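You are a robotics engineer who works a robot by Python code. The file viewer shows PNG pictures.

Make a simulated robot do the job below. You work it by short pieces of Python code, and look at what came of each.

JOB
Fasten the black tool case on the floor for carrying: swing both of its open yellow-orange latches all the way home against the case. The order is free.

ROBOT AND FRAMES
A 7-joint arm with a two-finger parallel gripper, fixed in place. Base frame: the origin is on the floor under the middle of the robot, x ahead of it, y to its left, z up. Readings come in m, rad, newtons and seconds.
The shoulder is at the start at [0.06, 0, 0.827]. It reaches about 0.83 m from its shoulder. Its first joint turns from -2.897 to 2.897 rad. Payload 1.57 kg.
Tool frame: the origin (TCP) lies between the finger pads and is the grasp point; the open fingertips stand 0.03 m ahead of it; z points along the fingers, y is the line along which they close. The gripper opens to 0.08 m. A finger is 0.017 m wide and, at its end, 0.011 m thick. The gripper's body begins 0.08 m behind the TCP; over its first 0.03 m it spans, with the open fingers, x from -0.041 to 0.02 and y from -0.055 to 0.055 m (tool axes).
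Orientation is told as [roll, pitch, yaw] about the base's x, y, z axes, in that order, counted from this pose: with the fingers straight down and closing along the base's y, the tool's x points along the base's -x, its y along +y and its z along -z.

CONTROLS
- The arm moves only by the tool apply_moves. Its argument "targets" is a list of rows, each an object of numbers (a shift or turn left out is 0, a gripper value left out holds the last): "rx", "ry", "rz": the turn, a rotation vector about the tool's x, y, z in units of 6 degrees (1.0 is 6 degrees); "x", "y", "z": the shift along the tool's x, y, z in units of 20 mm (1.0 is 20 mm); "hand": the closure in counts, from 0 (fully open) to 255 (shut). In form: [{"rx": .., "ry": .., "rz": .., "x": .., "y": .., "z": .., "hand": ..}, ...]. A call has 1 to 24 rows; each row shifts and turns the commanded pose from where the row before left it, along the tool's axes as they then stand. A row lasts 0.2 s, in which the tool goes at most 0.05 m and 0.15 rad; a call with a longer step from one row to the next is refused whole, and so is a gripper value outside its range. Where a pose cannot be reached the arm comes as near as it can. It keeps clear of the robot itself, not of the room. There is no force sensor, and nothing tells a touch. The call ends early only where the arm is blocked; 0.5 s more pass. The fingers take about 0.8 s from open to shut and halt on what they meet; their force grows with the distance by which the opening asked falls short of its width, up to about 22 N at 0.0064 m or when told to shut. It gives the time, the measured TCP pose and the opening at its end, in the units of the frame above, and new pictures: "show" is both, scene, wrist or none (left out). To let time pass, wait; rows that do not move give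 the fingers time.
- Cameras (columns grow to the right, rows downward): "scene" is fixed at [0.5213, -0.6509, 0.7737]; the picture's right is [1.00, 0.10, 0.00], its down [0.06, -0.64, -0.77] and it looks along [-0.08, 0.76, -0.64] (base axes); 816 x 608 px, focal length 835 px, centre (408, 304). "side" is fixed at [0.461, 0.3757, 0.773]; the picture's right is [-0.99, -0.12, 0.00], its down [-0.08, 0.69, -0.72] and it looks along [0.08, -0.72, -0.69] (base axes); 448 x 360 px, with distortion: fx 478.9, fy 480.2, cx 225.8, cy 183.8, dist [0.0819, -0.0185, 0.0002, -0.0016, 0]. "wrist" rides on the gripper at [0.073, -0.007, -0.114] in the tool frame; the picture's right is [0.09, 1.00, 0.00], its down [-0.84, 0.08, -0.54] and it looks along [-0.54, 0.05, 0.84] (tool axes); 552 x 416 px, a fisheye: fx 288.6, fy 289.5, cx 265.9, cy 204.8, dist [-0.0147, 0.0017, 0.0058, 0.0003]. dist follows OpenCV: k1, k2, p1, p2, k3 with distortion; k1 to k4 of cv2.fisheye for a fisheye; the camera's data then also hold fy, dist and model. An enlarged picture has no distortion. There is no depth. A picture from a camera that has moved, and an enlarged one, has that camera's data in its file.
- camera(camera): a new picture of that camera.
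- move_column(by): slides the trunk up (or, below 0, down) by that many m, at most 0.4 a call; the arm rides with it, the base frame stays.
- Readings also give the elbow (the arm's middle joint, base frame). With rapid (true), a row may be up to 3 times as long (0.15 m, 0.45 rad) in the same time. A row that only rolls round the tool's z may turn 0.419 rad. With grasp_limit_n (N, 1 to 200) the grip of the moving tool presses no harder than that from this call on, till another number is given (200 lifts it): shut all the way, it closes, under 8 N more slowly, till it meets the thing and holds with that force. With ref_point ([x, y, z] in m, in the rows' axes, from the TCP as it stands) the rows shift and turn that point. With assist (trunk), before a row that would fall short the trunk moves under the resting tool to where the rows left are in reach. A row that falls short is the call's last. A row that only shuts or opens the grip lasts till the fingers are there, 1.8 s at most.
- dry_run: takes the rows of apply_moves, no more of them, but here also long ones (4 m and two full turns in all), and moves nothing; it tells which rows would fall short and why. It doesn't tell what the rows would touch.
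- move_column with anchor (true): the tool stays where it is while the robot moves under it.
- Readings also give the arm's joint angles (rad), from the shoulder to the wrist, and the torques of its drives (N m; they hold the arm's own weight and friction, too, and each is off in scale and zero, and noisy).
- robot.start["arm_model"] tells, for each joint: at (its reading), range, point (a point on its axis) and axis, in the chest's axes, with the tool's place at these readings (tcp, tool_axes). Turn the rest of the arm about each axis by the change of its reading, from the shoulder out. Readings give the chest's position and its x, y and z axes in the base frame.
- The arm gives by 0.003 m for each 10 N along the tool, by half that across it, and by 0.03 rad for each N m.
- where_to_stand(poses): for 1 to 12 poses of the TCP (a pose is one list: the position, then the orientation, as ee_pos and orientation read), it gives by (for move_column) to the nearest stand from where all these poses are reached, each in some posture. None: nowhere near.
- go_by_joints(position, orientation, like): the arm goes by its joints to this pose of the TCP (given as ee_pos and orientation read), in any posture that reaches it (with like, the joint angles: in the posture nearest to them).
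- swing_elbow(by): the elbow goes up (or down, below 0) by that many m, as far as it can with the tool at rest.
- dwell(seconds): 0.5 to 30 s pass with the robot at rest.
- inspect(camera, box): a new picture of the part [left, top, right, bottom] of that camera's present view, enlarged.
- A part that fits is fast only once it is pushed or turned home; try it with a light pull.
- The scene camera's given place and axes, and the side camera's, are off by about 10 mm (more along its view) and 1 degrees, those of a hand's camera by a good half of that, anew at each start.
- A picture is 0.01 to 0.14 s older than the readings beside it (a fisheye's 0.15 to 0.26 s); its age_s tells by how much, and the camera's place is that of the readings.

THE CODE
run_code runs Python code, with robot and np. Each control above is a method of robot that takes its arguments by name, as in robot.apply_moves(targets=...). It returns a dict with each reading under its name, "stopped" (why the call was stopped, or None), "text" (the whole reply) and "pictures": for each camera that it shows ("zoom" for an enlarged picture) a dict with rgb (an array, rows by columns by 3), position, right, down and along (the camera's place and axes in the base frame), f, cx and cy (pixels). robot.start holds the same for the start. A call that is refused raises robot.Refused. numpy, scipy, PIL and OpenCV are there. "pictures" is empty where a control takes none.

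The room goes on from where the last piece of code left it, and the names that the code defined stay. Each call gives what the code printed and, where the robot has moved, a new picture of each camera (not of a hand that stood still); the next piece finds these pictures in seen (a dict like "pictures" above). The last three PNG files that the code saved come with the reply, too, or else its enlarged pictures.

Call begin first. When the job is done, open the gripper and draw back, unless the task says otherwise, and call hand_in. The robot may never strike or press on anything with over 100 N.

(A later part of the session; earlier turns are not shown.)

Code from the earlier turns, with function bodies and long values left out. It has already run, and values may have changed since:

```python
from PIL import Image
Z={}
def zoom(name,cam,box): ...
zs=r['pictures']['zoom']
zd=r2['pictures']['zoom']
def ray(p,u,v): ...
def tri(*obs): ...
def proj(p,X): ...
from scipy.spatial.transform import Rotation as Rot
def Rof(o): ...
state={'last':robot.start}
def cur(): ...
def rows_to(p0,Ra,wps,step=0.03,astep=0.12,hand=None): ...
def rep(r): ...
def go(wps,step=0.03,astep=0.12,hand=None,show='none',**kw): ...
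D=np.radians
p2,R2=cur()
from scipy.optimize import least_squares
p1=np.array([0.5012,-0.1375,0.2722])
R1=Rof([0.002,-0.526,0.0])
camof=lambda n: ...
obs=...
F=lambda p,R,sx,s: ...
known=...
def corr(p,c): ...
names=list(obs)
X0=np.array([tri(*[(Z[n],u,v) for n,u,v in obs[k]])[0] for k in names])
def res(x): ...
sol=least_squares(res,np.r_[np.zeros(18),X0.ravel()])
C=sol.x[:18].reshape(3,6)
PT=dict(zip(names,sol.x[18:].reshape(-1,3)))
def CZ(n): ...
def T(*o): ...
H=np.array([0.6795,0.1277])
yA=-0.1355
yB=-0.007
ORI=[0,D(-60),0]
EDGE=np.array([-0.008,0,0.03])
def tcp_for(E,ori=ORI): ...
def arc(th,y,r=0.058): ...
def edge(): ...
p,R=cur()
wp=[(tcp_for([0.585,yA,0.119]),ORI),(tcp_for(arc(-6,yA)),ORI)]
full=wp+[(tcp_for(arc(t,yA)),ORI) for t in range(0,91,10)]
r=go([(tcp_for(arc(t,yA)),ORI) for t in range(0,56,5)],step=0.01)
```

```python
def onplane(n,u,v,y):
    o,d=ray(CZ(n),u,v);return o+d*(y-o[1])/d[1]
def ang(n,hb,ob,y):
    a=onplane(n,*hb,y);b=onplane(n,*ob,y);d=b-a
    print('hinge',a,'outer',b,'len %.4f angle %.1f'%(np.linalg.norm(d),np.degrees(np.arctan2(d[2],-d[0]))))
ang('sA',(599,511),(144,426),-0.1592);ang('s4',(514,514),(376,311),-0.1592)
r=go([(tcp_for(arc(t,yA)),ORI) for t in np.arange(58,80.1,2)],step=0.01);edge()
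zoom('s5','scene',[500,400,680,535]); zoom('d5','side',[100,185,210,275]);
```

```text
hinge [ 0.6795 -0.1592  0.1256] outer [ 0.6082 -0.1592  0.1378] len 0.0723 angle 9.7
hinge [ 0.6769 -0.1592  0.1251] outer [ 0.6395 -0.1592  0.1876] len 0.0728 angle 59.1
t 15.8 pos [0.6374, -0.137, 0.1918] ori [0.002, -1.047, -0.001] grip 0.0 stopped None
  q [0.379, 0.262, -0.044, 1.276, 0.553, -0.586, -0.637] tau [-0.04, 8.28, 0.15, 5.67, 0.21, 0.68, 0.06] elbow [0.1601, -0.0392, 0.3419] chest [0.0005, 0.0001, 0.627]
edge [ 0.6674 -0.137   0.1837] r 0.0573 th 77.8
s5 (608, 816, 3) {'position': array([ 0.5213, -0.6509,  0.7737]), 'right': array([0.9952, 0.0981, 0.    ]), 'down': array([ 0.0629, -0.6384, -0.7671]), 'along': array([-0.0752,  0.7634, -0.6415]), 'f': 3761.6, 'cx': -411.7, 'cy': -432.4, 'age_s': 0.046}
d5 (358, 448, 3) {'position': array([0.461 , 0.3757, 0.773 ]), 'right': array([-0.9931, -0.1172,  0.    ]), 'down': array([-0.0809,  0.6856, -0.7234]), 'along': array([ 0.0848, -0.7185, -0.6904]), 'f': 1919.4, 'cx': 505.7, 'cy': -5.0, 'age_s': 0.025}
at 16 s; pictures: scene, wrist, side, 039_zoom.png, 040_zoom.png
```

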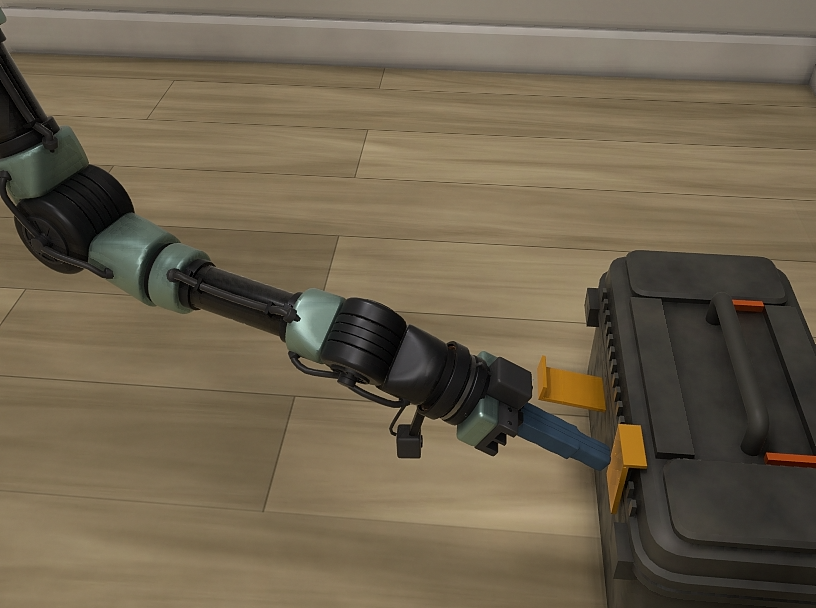

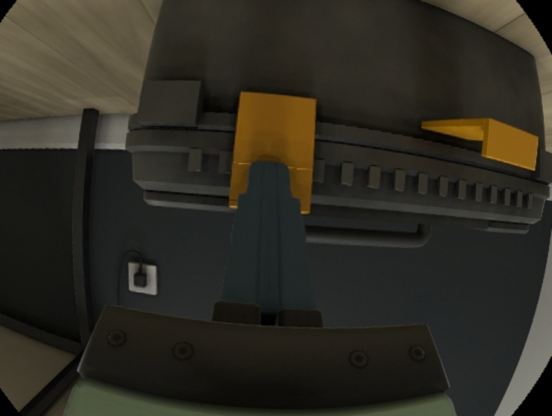

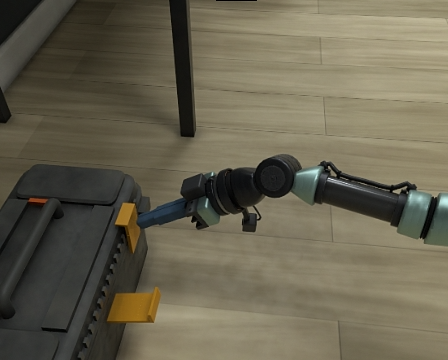

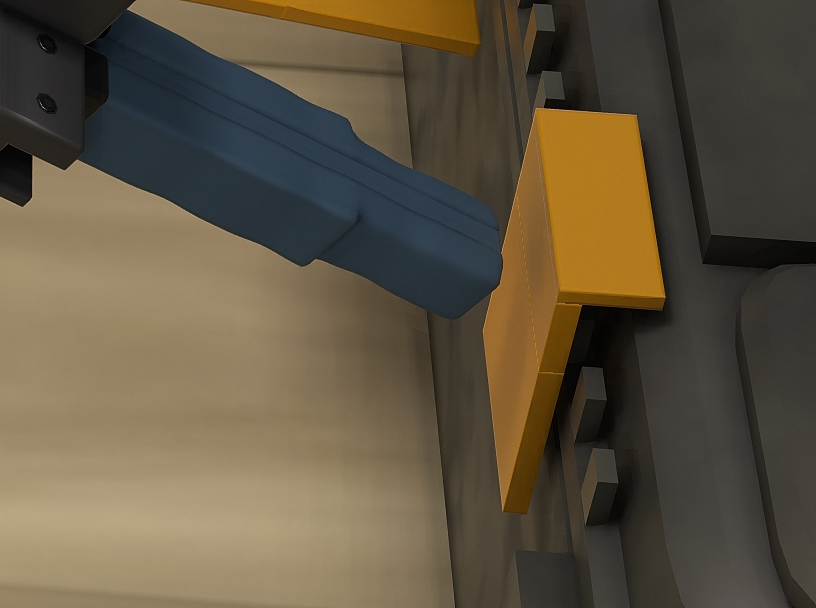

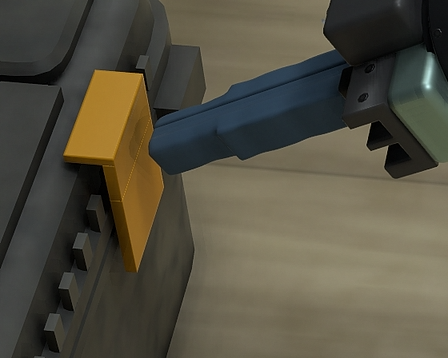

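```python
ang('s5',(503,512),(558,293),-0.1592)
print(T(('s5',558,293),('d5',141,72)), T(('s5',537,109),('d5',113,157)), T(('s5',664,297),('d5',96,70)),T(('s5',637,115),('d5',65,155)))
print('rib',T(('s5',594,449),('d5',137,56)))
zoom('s6','scene',[580,415,680,525]); zoom('w7','wrist',[200,70,350,220]);
```

```text
hinge [ 0.6745 -0.1592  0.1255] outer [ 0.6735 -0.1592  0.1973] len 0.0719 angle 89.2
(array([ 0.674 , -0.1593,  0.1977]), [0.0006327911146264034, 0.0006327911146263518]) (array([ 0.6739, -0.1121,  0.1982]), [5.3268043085630616e-05, 5.3268043085512445e-05]) (array([ 0.6938, -0.1586,  0.1977]), [0.00023497195143633979, 0.0002349719514359435]) (array([ 0.6939, -0.1115,  0.1978]), [0.00046815527689170693, 0.00046815527689169733])
rib (array([ 0.6827, -0.1833,  0.1814]), [0.0020193627411825613, 0.002019362741182585])
s6 (608, 816, 3) {'position': array([ 0.5213, -0.6509,  0.7737]), 'right': array([0.9952, 0.0981, 0.    ]), 'down': array([ 0.0629, -0.6384, -0.7671]), 'along': array([-0.0752,  0.7634, -0.6415]), 'f': 4616.6, 'cx': -819.1, 'cy': -613.5, 'age_s': 0.046}
w7 (552, 552, 3) {'position': array([ 0.5002, -0.1436,  0.1854]), 'right': array([-0.0459,  0.9958, -0.079 ]), 'down': array([-0.0481,  0.0767,  0.9959]), 'along': array([0.9978, 0.0495, 0.0445]), 'f': 953.7, 'cx': 240.7, 'cy': 498.7, 'age_s': 0.192}
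at 16 s; pictures: 042_zoom.png, 043_zoom.png
```

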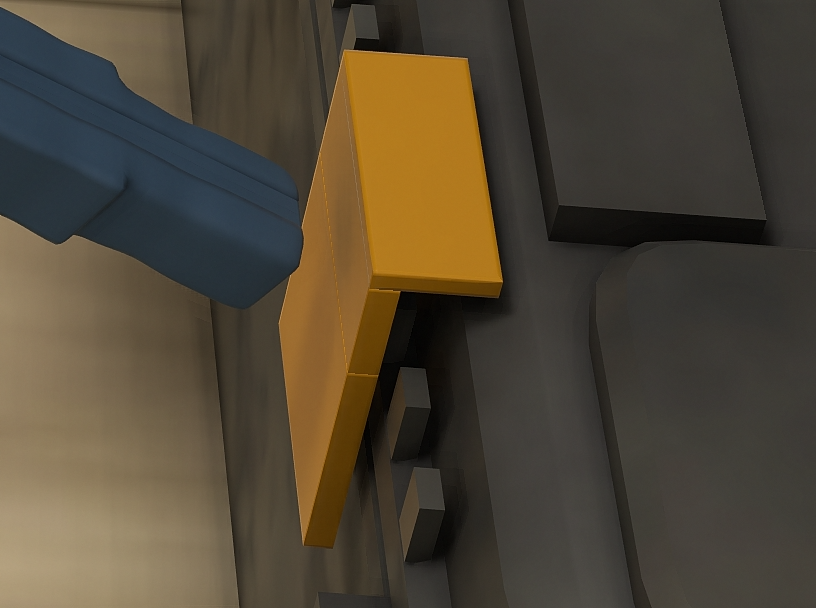

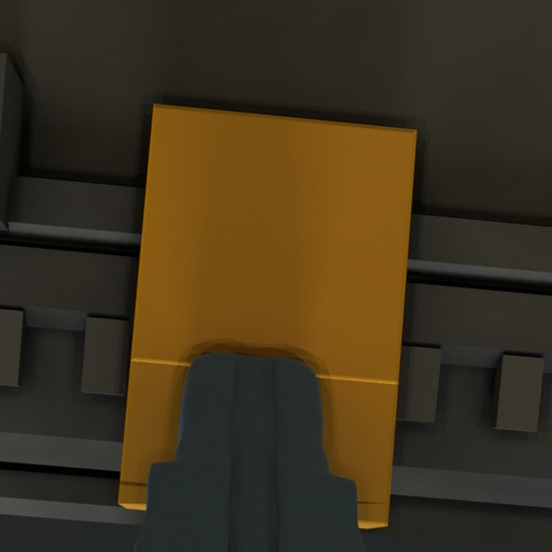

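```python
import cv2
def omask(img):
    h=cv2.cvtColor(img,cv2.COLOR_RGB2HSV)
    return (h[...,0]>10)&(h[...,0]<28)&(h[...,1]>170)&(h[...,2]>70)
def probe(name,box,row):
    p=robot.inspect(camera='scene',box=box)['pictures']['zoom'];Z[name]=p
    m=omask(p['rgb']);return [int(np.where(m[k])[0].max()) if m[k].any() else None for k in row]
def nudge(d):
    p,R=cur();s=R.T@np.array(d)/0.02
    r=robot.apply_moves(targets=[dict(x=float(s[0]),y=float(s[1]),z=float(s[2])),{}]);state['last']=r
    print(r['ee_pos'],r['joint torques'],r['stopped']);return r
boxA=[580,415,680,525]
print(probe('s6',boxA,[100,200,270,530]))
for i in range(4):
    nudge([0.002,0,0]);edge();print(probe('s7',boxA,[100,200,270,530]))
Image.fromarray(Z['s7']['rgb']).save('a.png')
```

```text
[474, 489, 501, 336]
[0.6375, -0.1371, 0.1915] [-0.03, 8.89, 0.12, 5.3, 0.22, 0.74, 0.06] None
edge [ 0.6675 -0.1371  0.1834] r 0.0569 th 77.8
[474, 489, 501, 336]
[0.6405, -0.136, 0.1929] [-0.15, 9.0, 0.12, 5.32, 0.21, 0.79, 0.06] None
edge [ 0.6705 -0.136   0.1848] r 0.0578 th 81.0
[474, 489, 501, 336]
[0.643, -0.1356, 0.1929] [-0.09, 8.91, 0.08, 5.33, 0.23, 0.73, 0.06] None
edge [ 0.673  -0.1356  0.1848] r 0.0575 th 83.5
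[474, 489, 501, 336]
[0.6433, -0.1365, 0.1924] [-0.37, 9.88, -0.08, 5.28, 0.28, 0.66, 0.06] None
edge [ 0.6733 -0.1364  0.1842] r 0.0569 th 83.7
[475, 491, 502, 338]
at 18 s; pictures: scene, wrist, side, a.png
```

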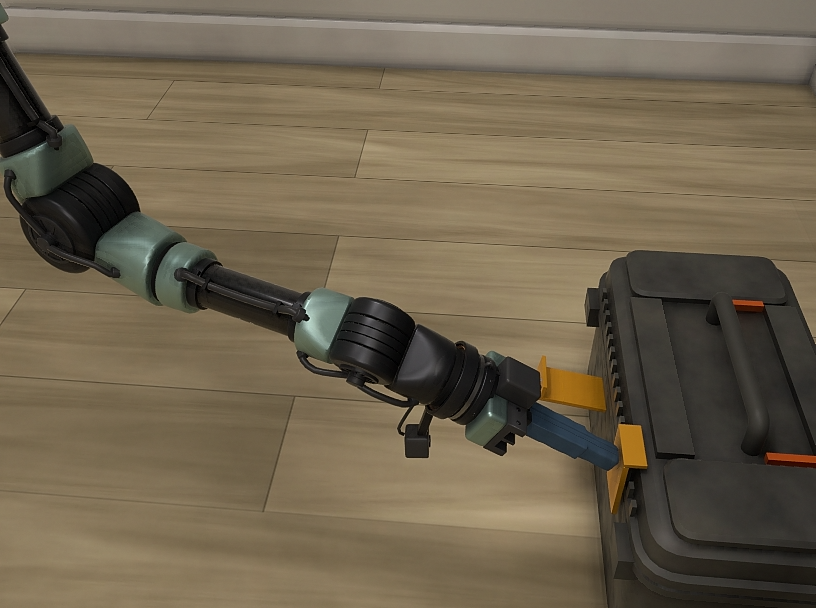

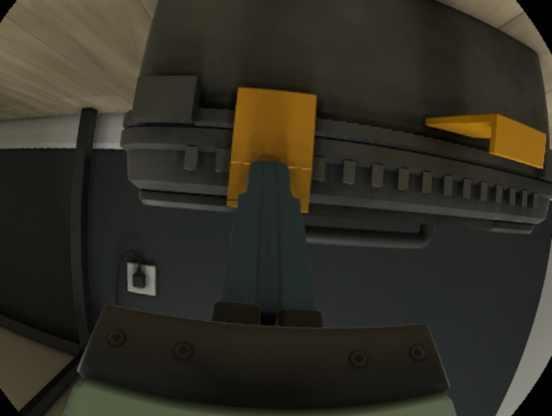

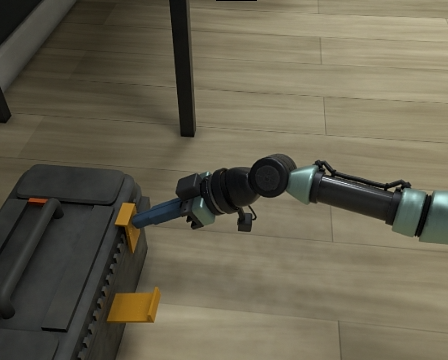

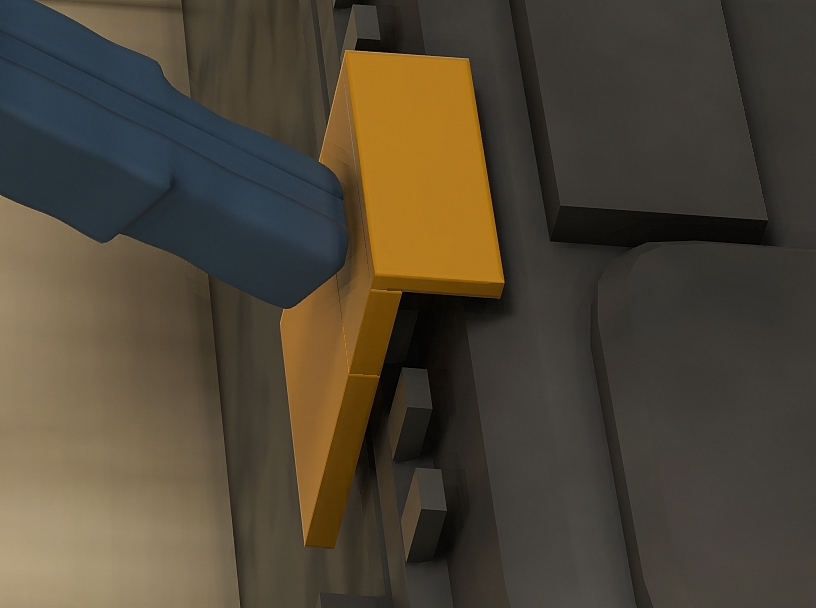

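```python
wp=[(tcp_for([0.575,yA,0.19]),ORI),(tcp_for([0.575,yB,0.15]),ORI),(tcp_for([0.58,yB,0.119]),ORI)]
p,R=cur()
full=wp+[(tcp_for(arc(t,yB)),ORI) for t in range(-6,91,16)]
print(robot.dry_run(targets=rows_to(p,R,full))['text'])
r=go(wp,step=0.02);edge()
r=go([(tcp_for(arc(-6,yB)),ORI)],step=0.01);edge()
zoom('s8','scene',[490,335,680,525]);
```

```text
every row is in reach
t 21.1 pos [0.5517, -0.0063, 0.1272] ori [-0.01, -1.052, 0.011] grip 0.0 stopped None
  q [0.316, -0.077, -0.269, 1.454, 0.086, -0.33, -0.127] tau [0.0, 4.97, 0.04, 5.63, 0.1, 0.78, -0.03] elbow [0.0675, 0.006, 0.3245] chest [0.0005, 0.0001, 0.627]
edge [ 0.5817 -0.0063  0.1193] r 0.0981 th -4.9
t 22.6 pos [0.5929, -0.0064, 0.1267] ori [-0.012, -1.051, 0.01] grip 0.0 stopped None
  q [0.291, 0.068, -0.297, 1.3, 0.005, -0.318, 0.01] tau [0.07, 6.59, 0.2, 5.61, 0.0, 0.8, 0.05] elbow [0.1116, -0.0057, 0.3302] chest [0.0005, 0.0001, 0.627]
edge [ 0.6229 -0.0065  0.1187] r 0.0573 th -9.0
s8 (608, 816, 3) {'position': array([ 0.5213, -0.6509,  0.7737]), 'right': array([0.9952, 0.0981, 0.    ]), 'down': array([ 0.0629, -0.6384, -0.7671]), 'along': array([-0.0752,  0.7634, -0.6415]), 'f': 2672.7, 'cx': -158.4, 'cy': -99.2, 'age_s': 0.046}
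at 23 s; pictures: scene, wrist, side, 057_zoom.png
```

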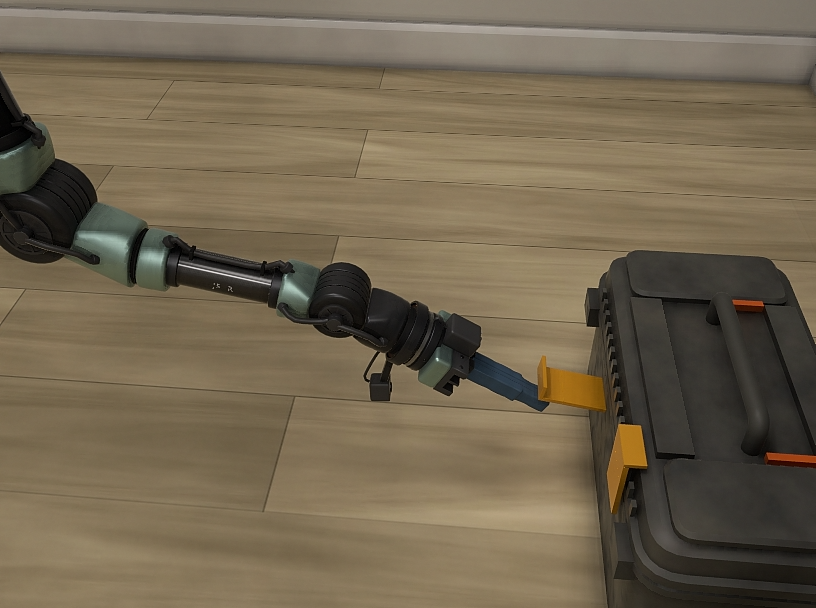

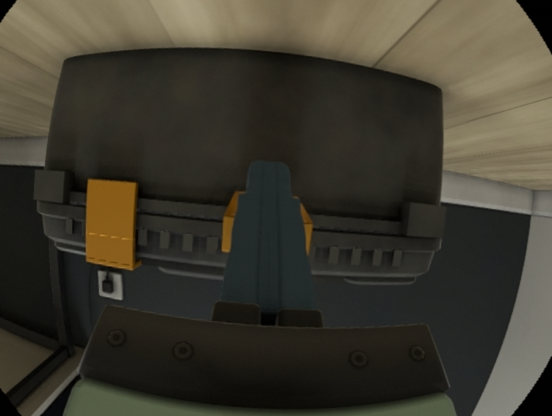

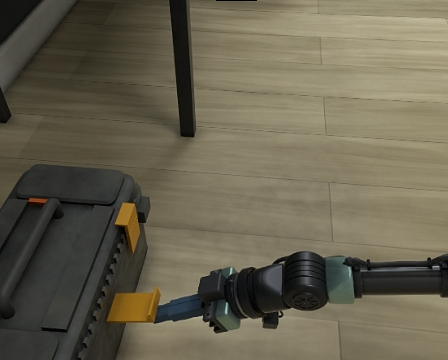

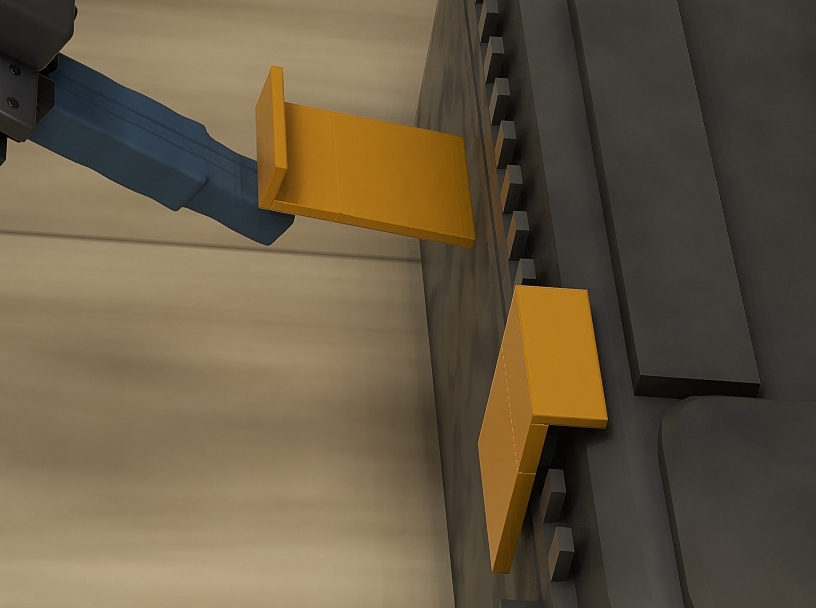

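```python
r=go([(tcp_for(arc(t,yB)),ORI) for t in range(0,56,5)],step=0.01);edge()
r=go([(tcp_for(arc(t,yB)),ORI) for t in np.arange(58,78.1,2)],step=0.01);edge()
boxB=[565,318,665,420]
zoom('s9','scene',boxB); zoom('d9','side',[70,250,180,340]);
```

```text
t 25.5 pos [0.6152, -0.0086, 0.1806] ori [0.005, -1.039, -0.004] grip 0.0 stopped None
  q [0.286, 0.112, -0.293, 1.44, 0.026, -0.51, 0.012] tau [-0.09, 7.41, 0.21, 5.23, -0.01, 0.95, 0.06] elbow [0.1216, -0.0077, 0.3328] chest [0.0005, 0.0001, 0.627]
edge [ 0.6451 -0.0086  0.1723] r 0.0563 th 52.4
t 27.9 pos [0.6342, -0.0066, 0.1937] ori [0.006, -1.048, -0.005] grip 0.0 stopped None
  q [0.265, 0.175, -0.295, 1.4, 0.01, -0.522, 0.051] tau [-0.02, 7.95, 0.34, 5.33, -0.02, 0.94, 0.05] elbow [0.1387, -0.0106, 0.3392] chest [0.0005, 0.0001, 0.627]
edge [ 0.6642 -0.0066  0.1857] r 0.0599 th 75.2
s9 (608, 816, 3) {'position': array([ 0.5213, -0.6509,  0.7737]), 'right': array([0.9952, 0.0981, 0.    ]), 'down': array([ 0.0629, -0.6384, -0.7671]), 'along': array([-0.0752,  0.7634, -0.6415]), 'f': 4978.6, 'cx': -825.9, 'cy': -83.5, 'age_s': 0.017}
d9 (358, 448, 3) {'position': array([0.461 , 0.3757, 0.773 ]), 'right': array([-0.9931, -0.1172,  0.    ]), 'down': array([-0.0809,  0.6856, -0.7234]), 'along': array([ 0.0848, -0.7185, -0.6904]), 'f': 1928.1, 'cx': 625.3, 'cy': -263.1, 'age_s': 0.029}
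at 28 s; pictures: scene, wrist, side, 061_zoom.png, 062_zoom.png
```

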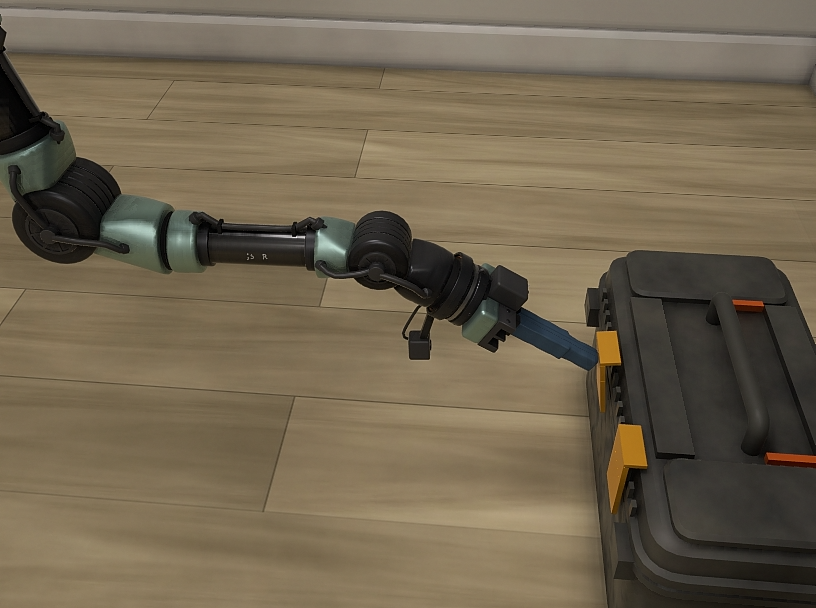

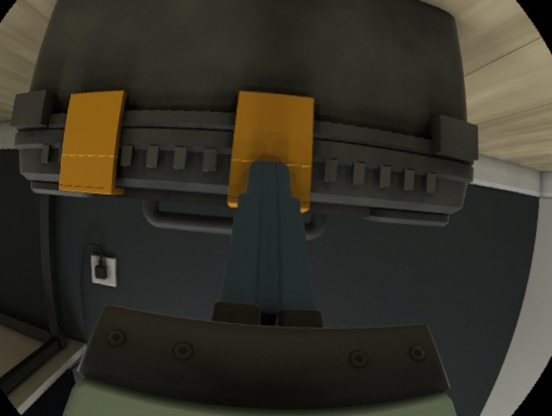

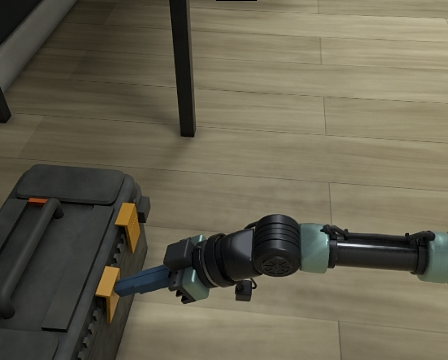

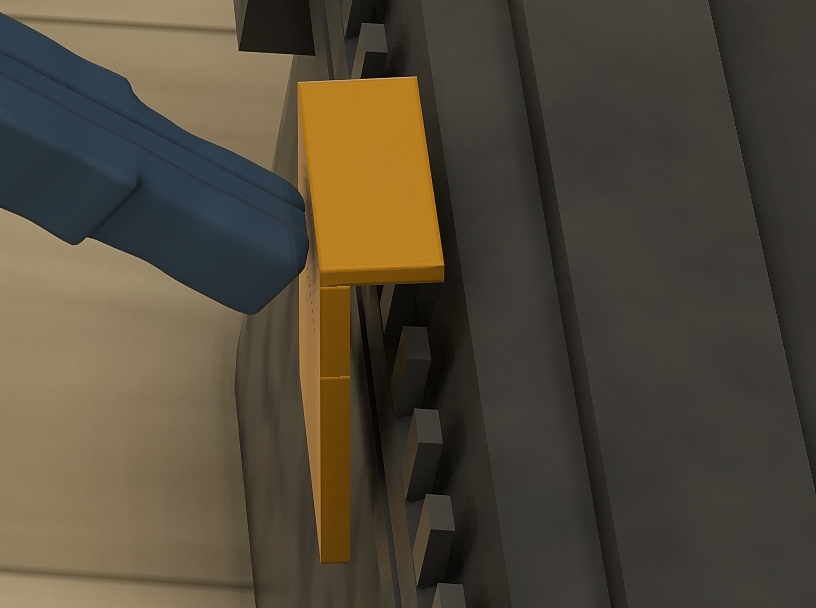

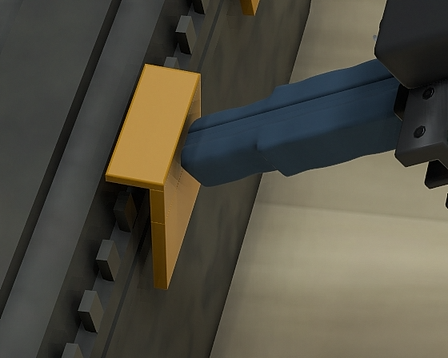

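```python
ang('s9',(320,562),(320,270),-0.0303)
print(probe('s10',boxB,[120,200,260,545]))
for i in range(6):
    nudge([0.002,0,0]);e=edge();print(probe('s10',boxB,[120,200,260,545]))
    if e[0]>0.6722: break
Image.fromarray(Z['s10']['rgb']).save('a.png')
```

```text
hinge [ 0.6751 -0.0303  0.1246] outer [ 0.664  -0.0303  0.1961] len 0.0723 angle 81.2
[422, 434, 443, 349]
[0.6355, -0.0066, 0.1933] [0.34, 7.63, 0.38, 5.5, 0.0, 0.86, 0.0] None
edge [ 0.6655 -0.0065  0.1852] r 0.0592 th 76.3
[478, 491, 502, 350]
[0.6391, -0.007, 0.1939] [0.56, 7.49, 0.47, 5.78, 0.07, 0.97, -0.03] None
edge [ 0.6691 -0.0069  0.1858] r 0.0590 th 79.8
[478, 491, 502, 350]
[0.6393, -0.0071, 0.1941] [-0.14, 7.46, 0.36, 5.46, -0.1, 0.96, 0.06] None
edge [ 0.6693 -0.007   0.186 ] r 0.0592 th 80.1
[478, 491, 502, 350]
[0.6424, -0.0077, 0.1934] [-0.17, 8.36, 0.43, 5.23, -0.01, 0.96, 0.04] None
edge [ 0.6724 -0.0076  0.1853] r 0.0581 th 83.0
[478, 491, 502, 350]
at 30 s; pictures: scene, wrist, side, a.png
```

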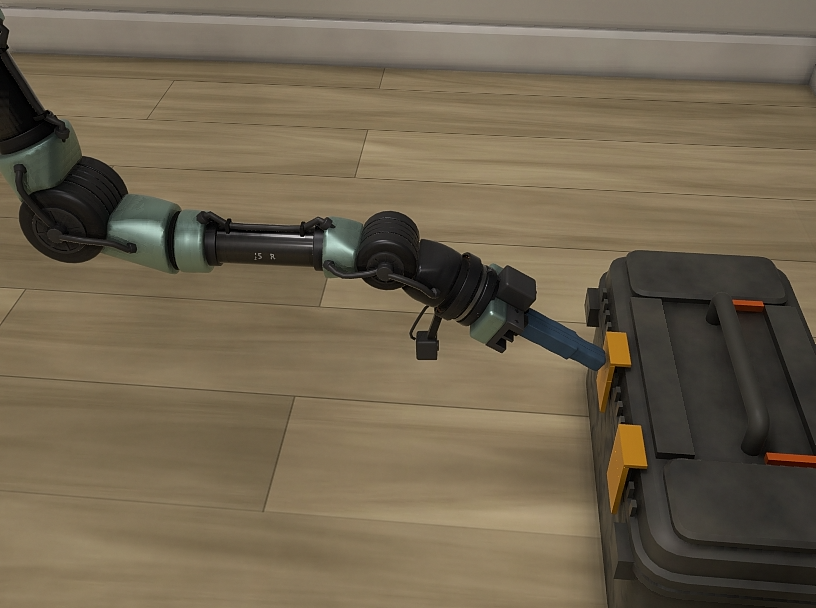

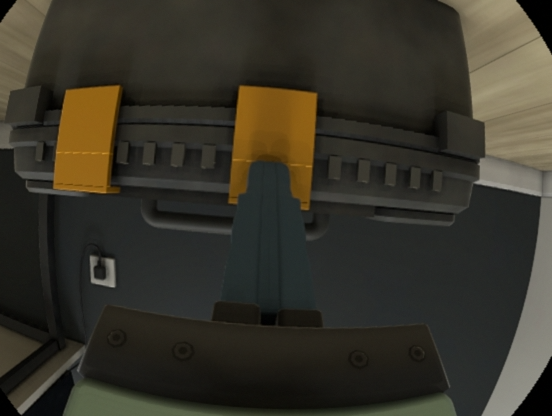

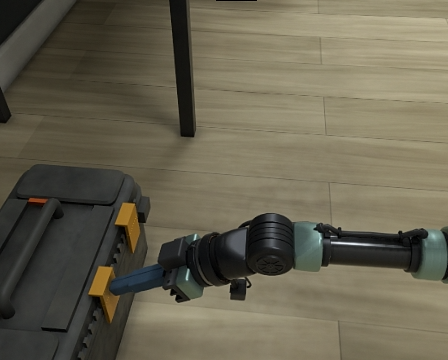

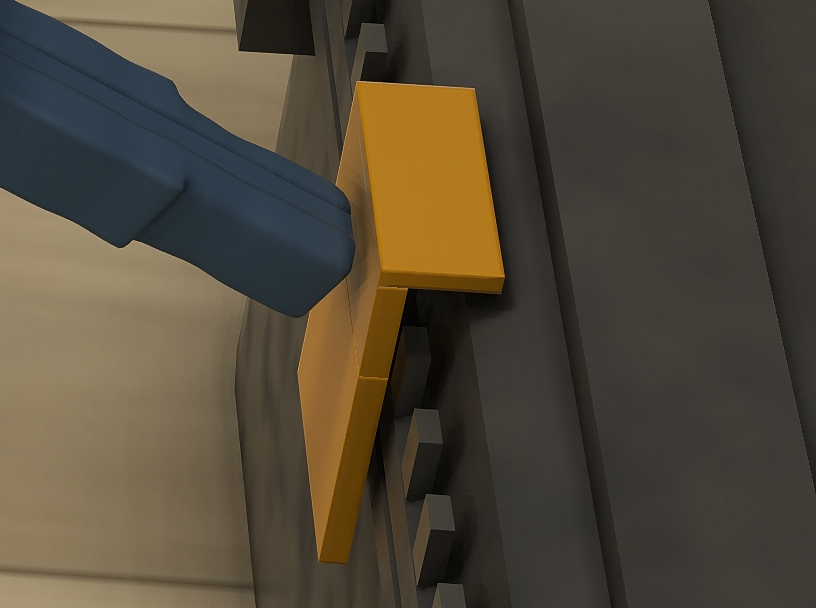

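```python
for i in range(2):
    nudge([0.0015,0,0]);e=edge();pr=probe('s10',boxB,[120,200,260,545]);print(pr)
    if pr[1]>491: break
r=go([(tcp_for([0.62,yB,0.195]),ORI),([0.50,-0.07,0.28],[0,D(-45),0])],step=0.02,astep=0.06)
r=robot.apply_moves(targets=[{'hand':0}]);state['last']=r;rep(r)
r=robot.dwell(seconds=2);state['last']=r
zoom('s11','scene',[540,315,700,525]); zoom('d11','side',[60,190,190,335]); zoom('w11','wrist',[150,60,390,260])
print(probe('sa',boxA,[100,200,270,530]),probe('sb',boxB,[120,200,260,545]))
ang('s10',(318,562),(381,271),-0.0303)
for n in ('s11','d11','w11'): Image.fromarray(Z[n]['rgb']).save(n+'.png')
```

```text
[0.6449, -0.0078, 0.1932] [-0.19, 8.81, 0.32, 5.68, -0.02, 1.06, 0.07] None
edge [ 0.6749 -0.0078  0.1851] r 0.0576 th 85.4
[479, 493, 501, 351]
t 33.3 pos [0.4998, -0.0676, 0.2805] ori [0.001, -0.787, 0.002] grip 0.0 stopped None
  q [0.393, -0.072, -0.145, 2.126, 0.176, -1.29, -0.234] tau [0.18, 5.42, -0.03, 4.68, 0.08, 0.62, 0.04] elbow [0.0711, 0.0029, 0.3278] chest [0.0005, 0.0001, 0.627]
t 34.5 pos [0.4999, -0.0677, 0.2803] ori [0.003, -0.786, 0.0] grip 0.08 stopped None
  q [0.393, -0.07, -0.145, 2.124, 0.176, -1.29, -0.234] tau [0.15, 4.89, -0.01, 5.11, 0.15, 0.71, 0.03] elbow [0.0711, 0.0029, 0.3278] chest [0.0005, 0.0001, 0.627]
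s11 (608, 816, 3) {'position': array([ 0.5213, -0.6509,  0.7737]), 'right': array([0.9952, 0.0981, 0.    ]), 'down': array([ 0.0629, -0.6384, -0.7671]), 'along': array([-0.0752,  0.7634, -0.6415]), 'f': 2418.2, 'cx': -205.8, 'cy': -31.8, 'age_s': 0.029}
d11 (358, 448, 3) {'position': array([0.461 , 0.3757, 0.773 ]), 'right': array([-0.9931, -0.1172,  0.    ]), 'down': array([-0.0809,  0.6856, -0.7234]), 'along': array([ 0.0848, -0.7185, -0.6904]), 'f': 1196.9, 'cx': 473.2, 'cy': -15.3, 'age_s': 0.041}
w11 (552, 552, 3) {'position': array([ 0.3663, -0.0745,  0.3089]), 'right': array([-0.0661,  0.9956, -0.0658]), 'down': array([0.2074, 0.0783, 0.9751]), 'along': array([ 0.976 ,  0.0508, -0.2117]), 'f': 563.0, 'cx': 265.0, 'cy': 384.4, 'age_s': 0.175}
[476, 491, 502, 338] [479, 493, 501, 351]
hinge [ 0.6748 -0.0303  0.1246] outer [ 0.6741 -0.0303  0.1968] len 0.0722 angle 89.5
at 37 s; pictures: scene, wrist, side, s11.png, d11.png, w11.png
```

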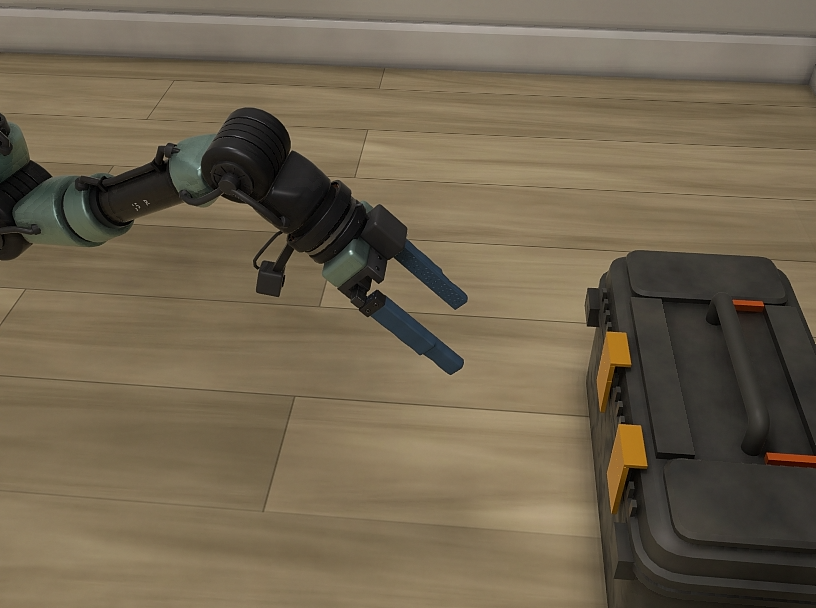

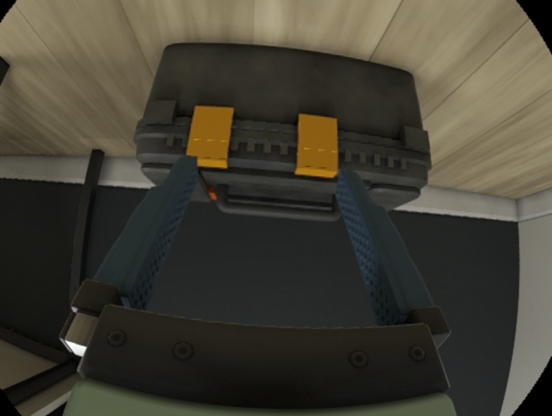

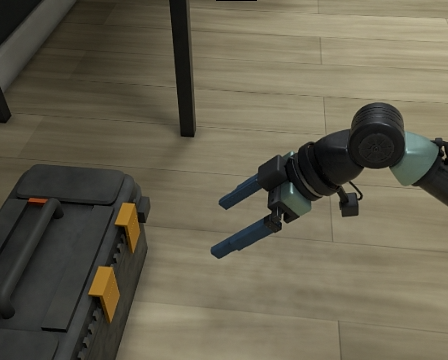

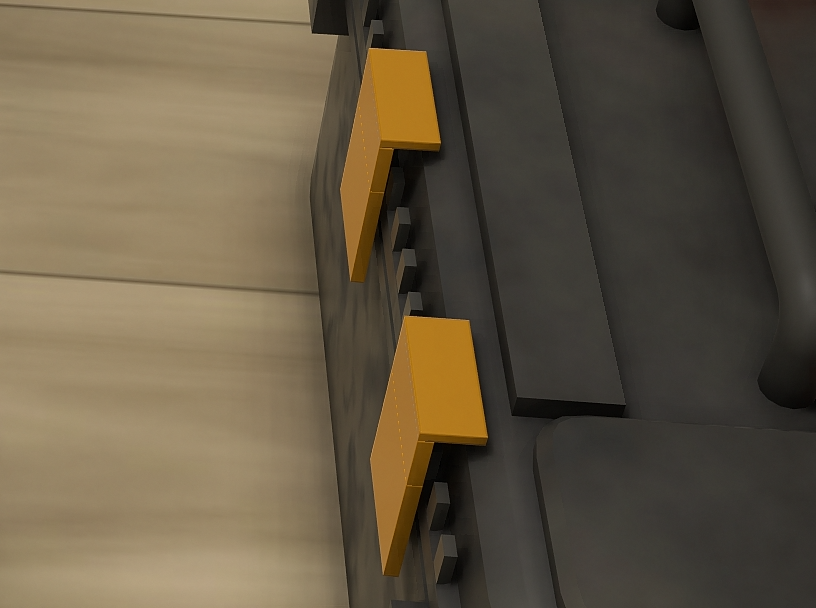

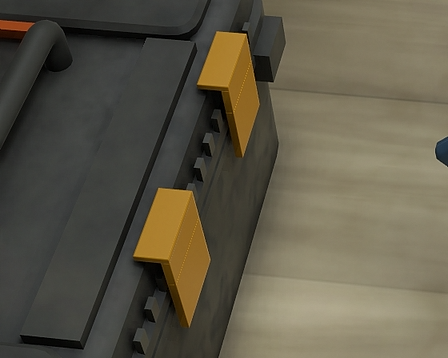

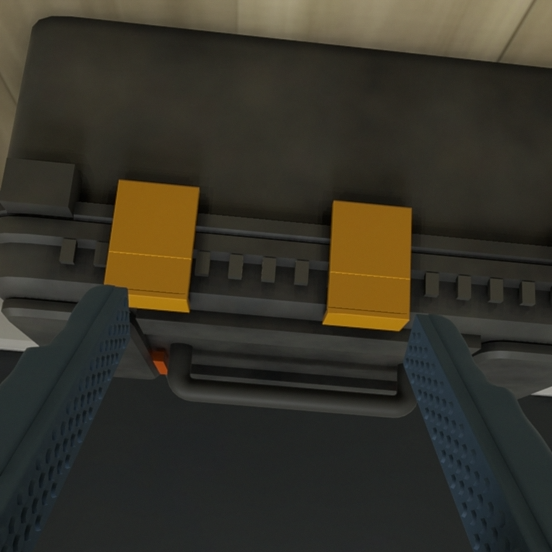

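Request:
hand_in()

```text
Handed in.
```

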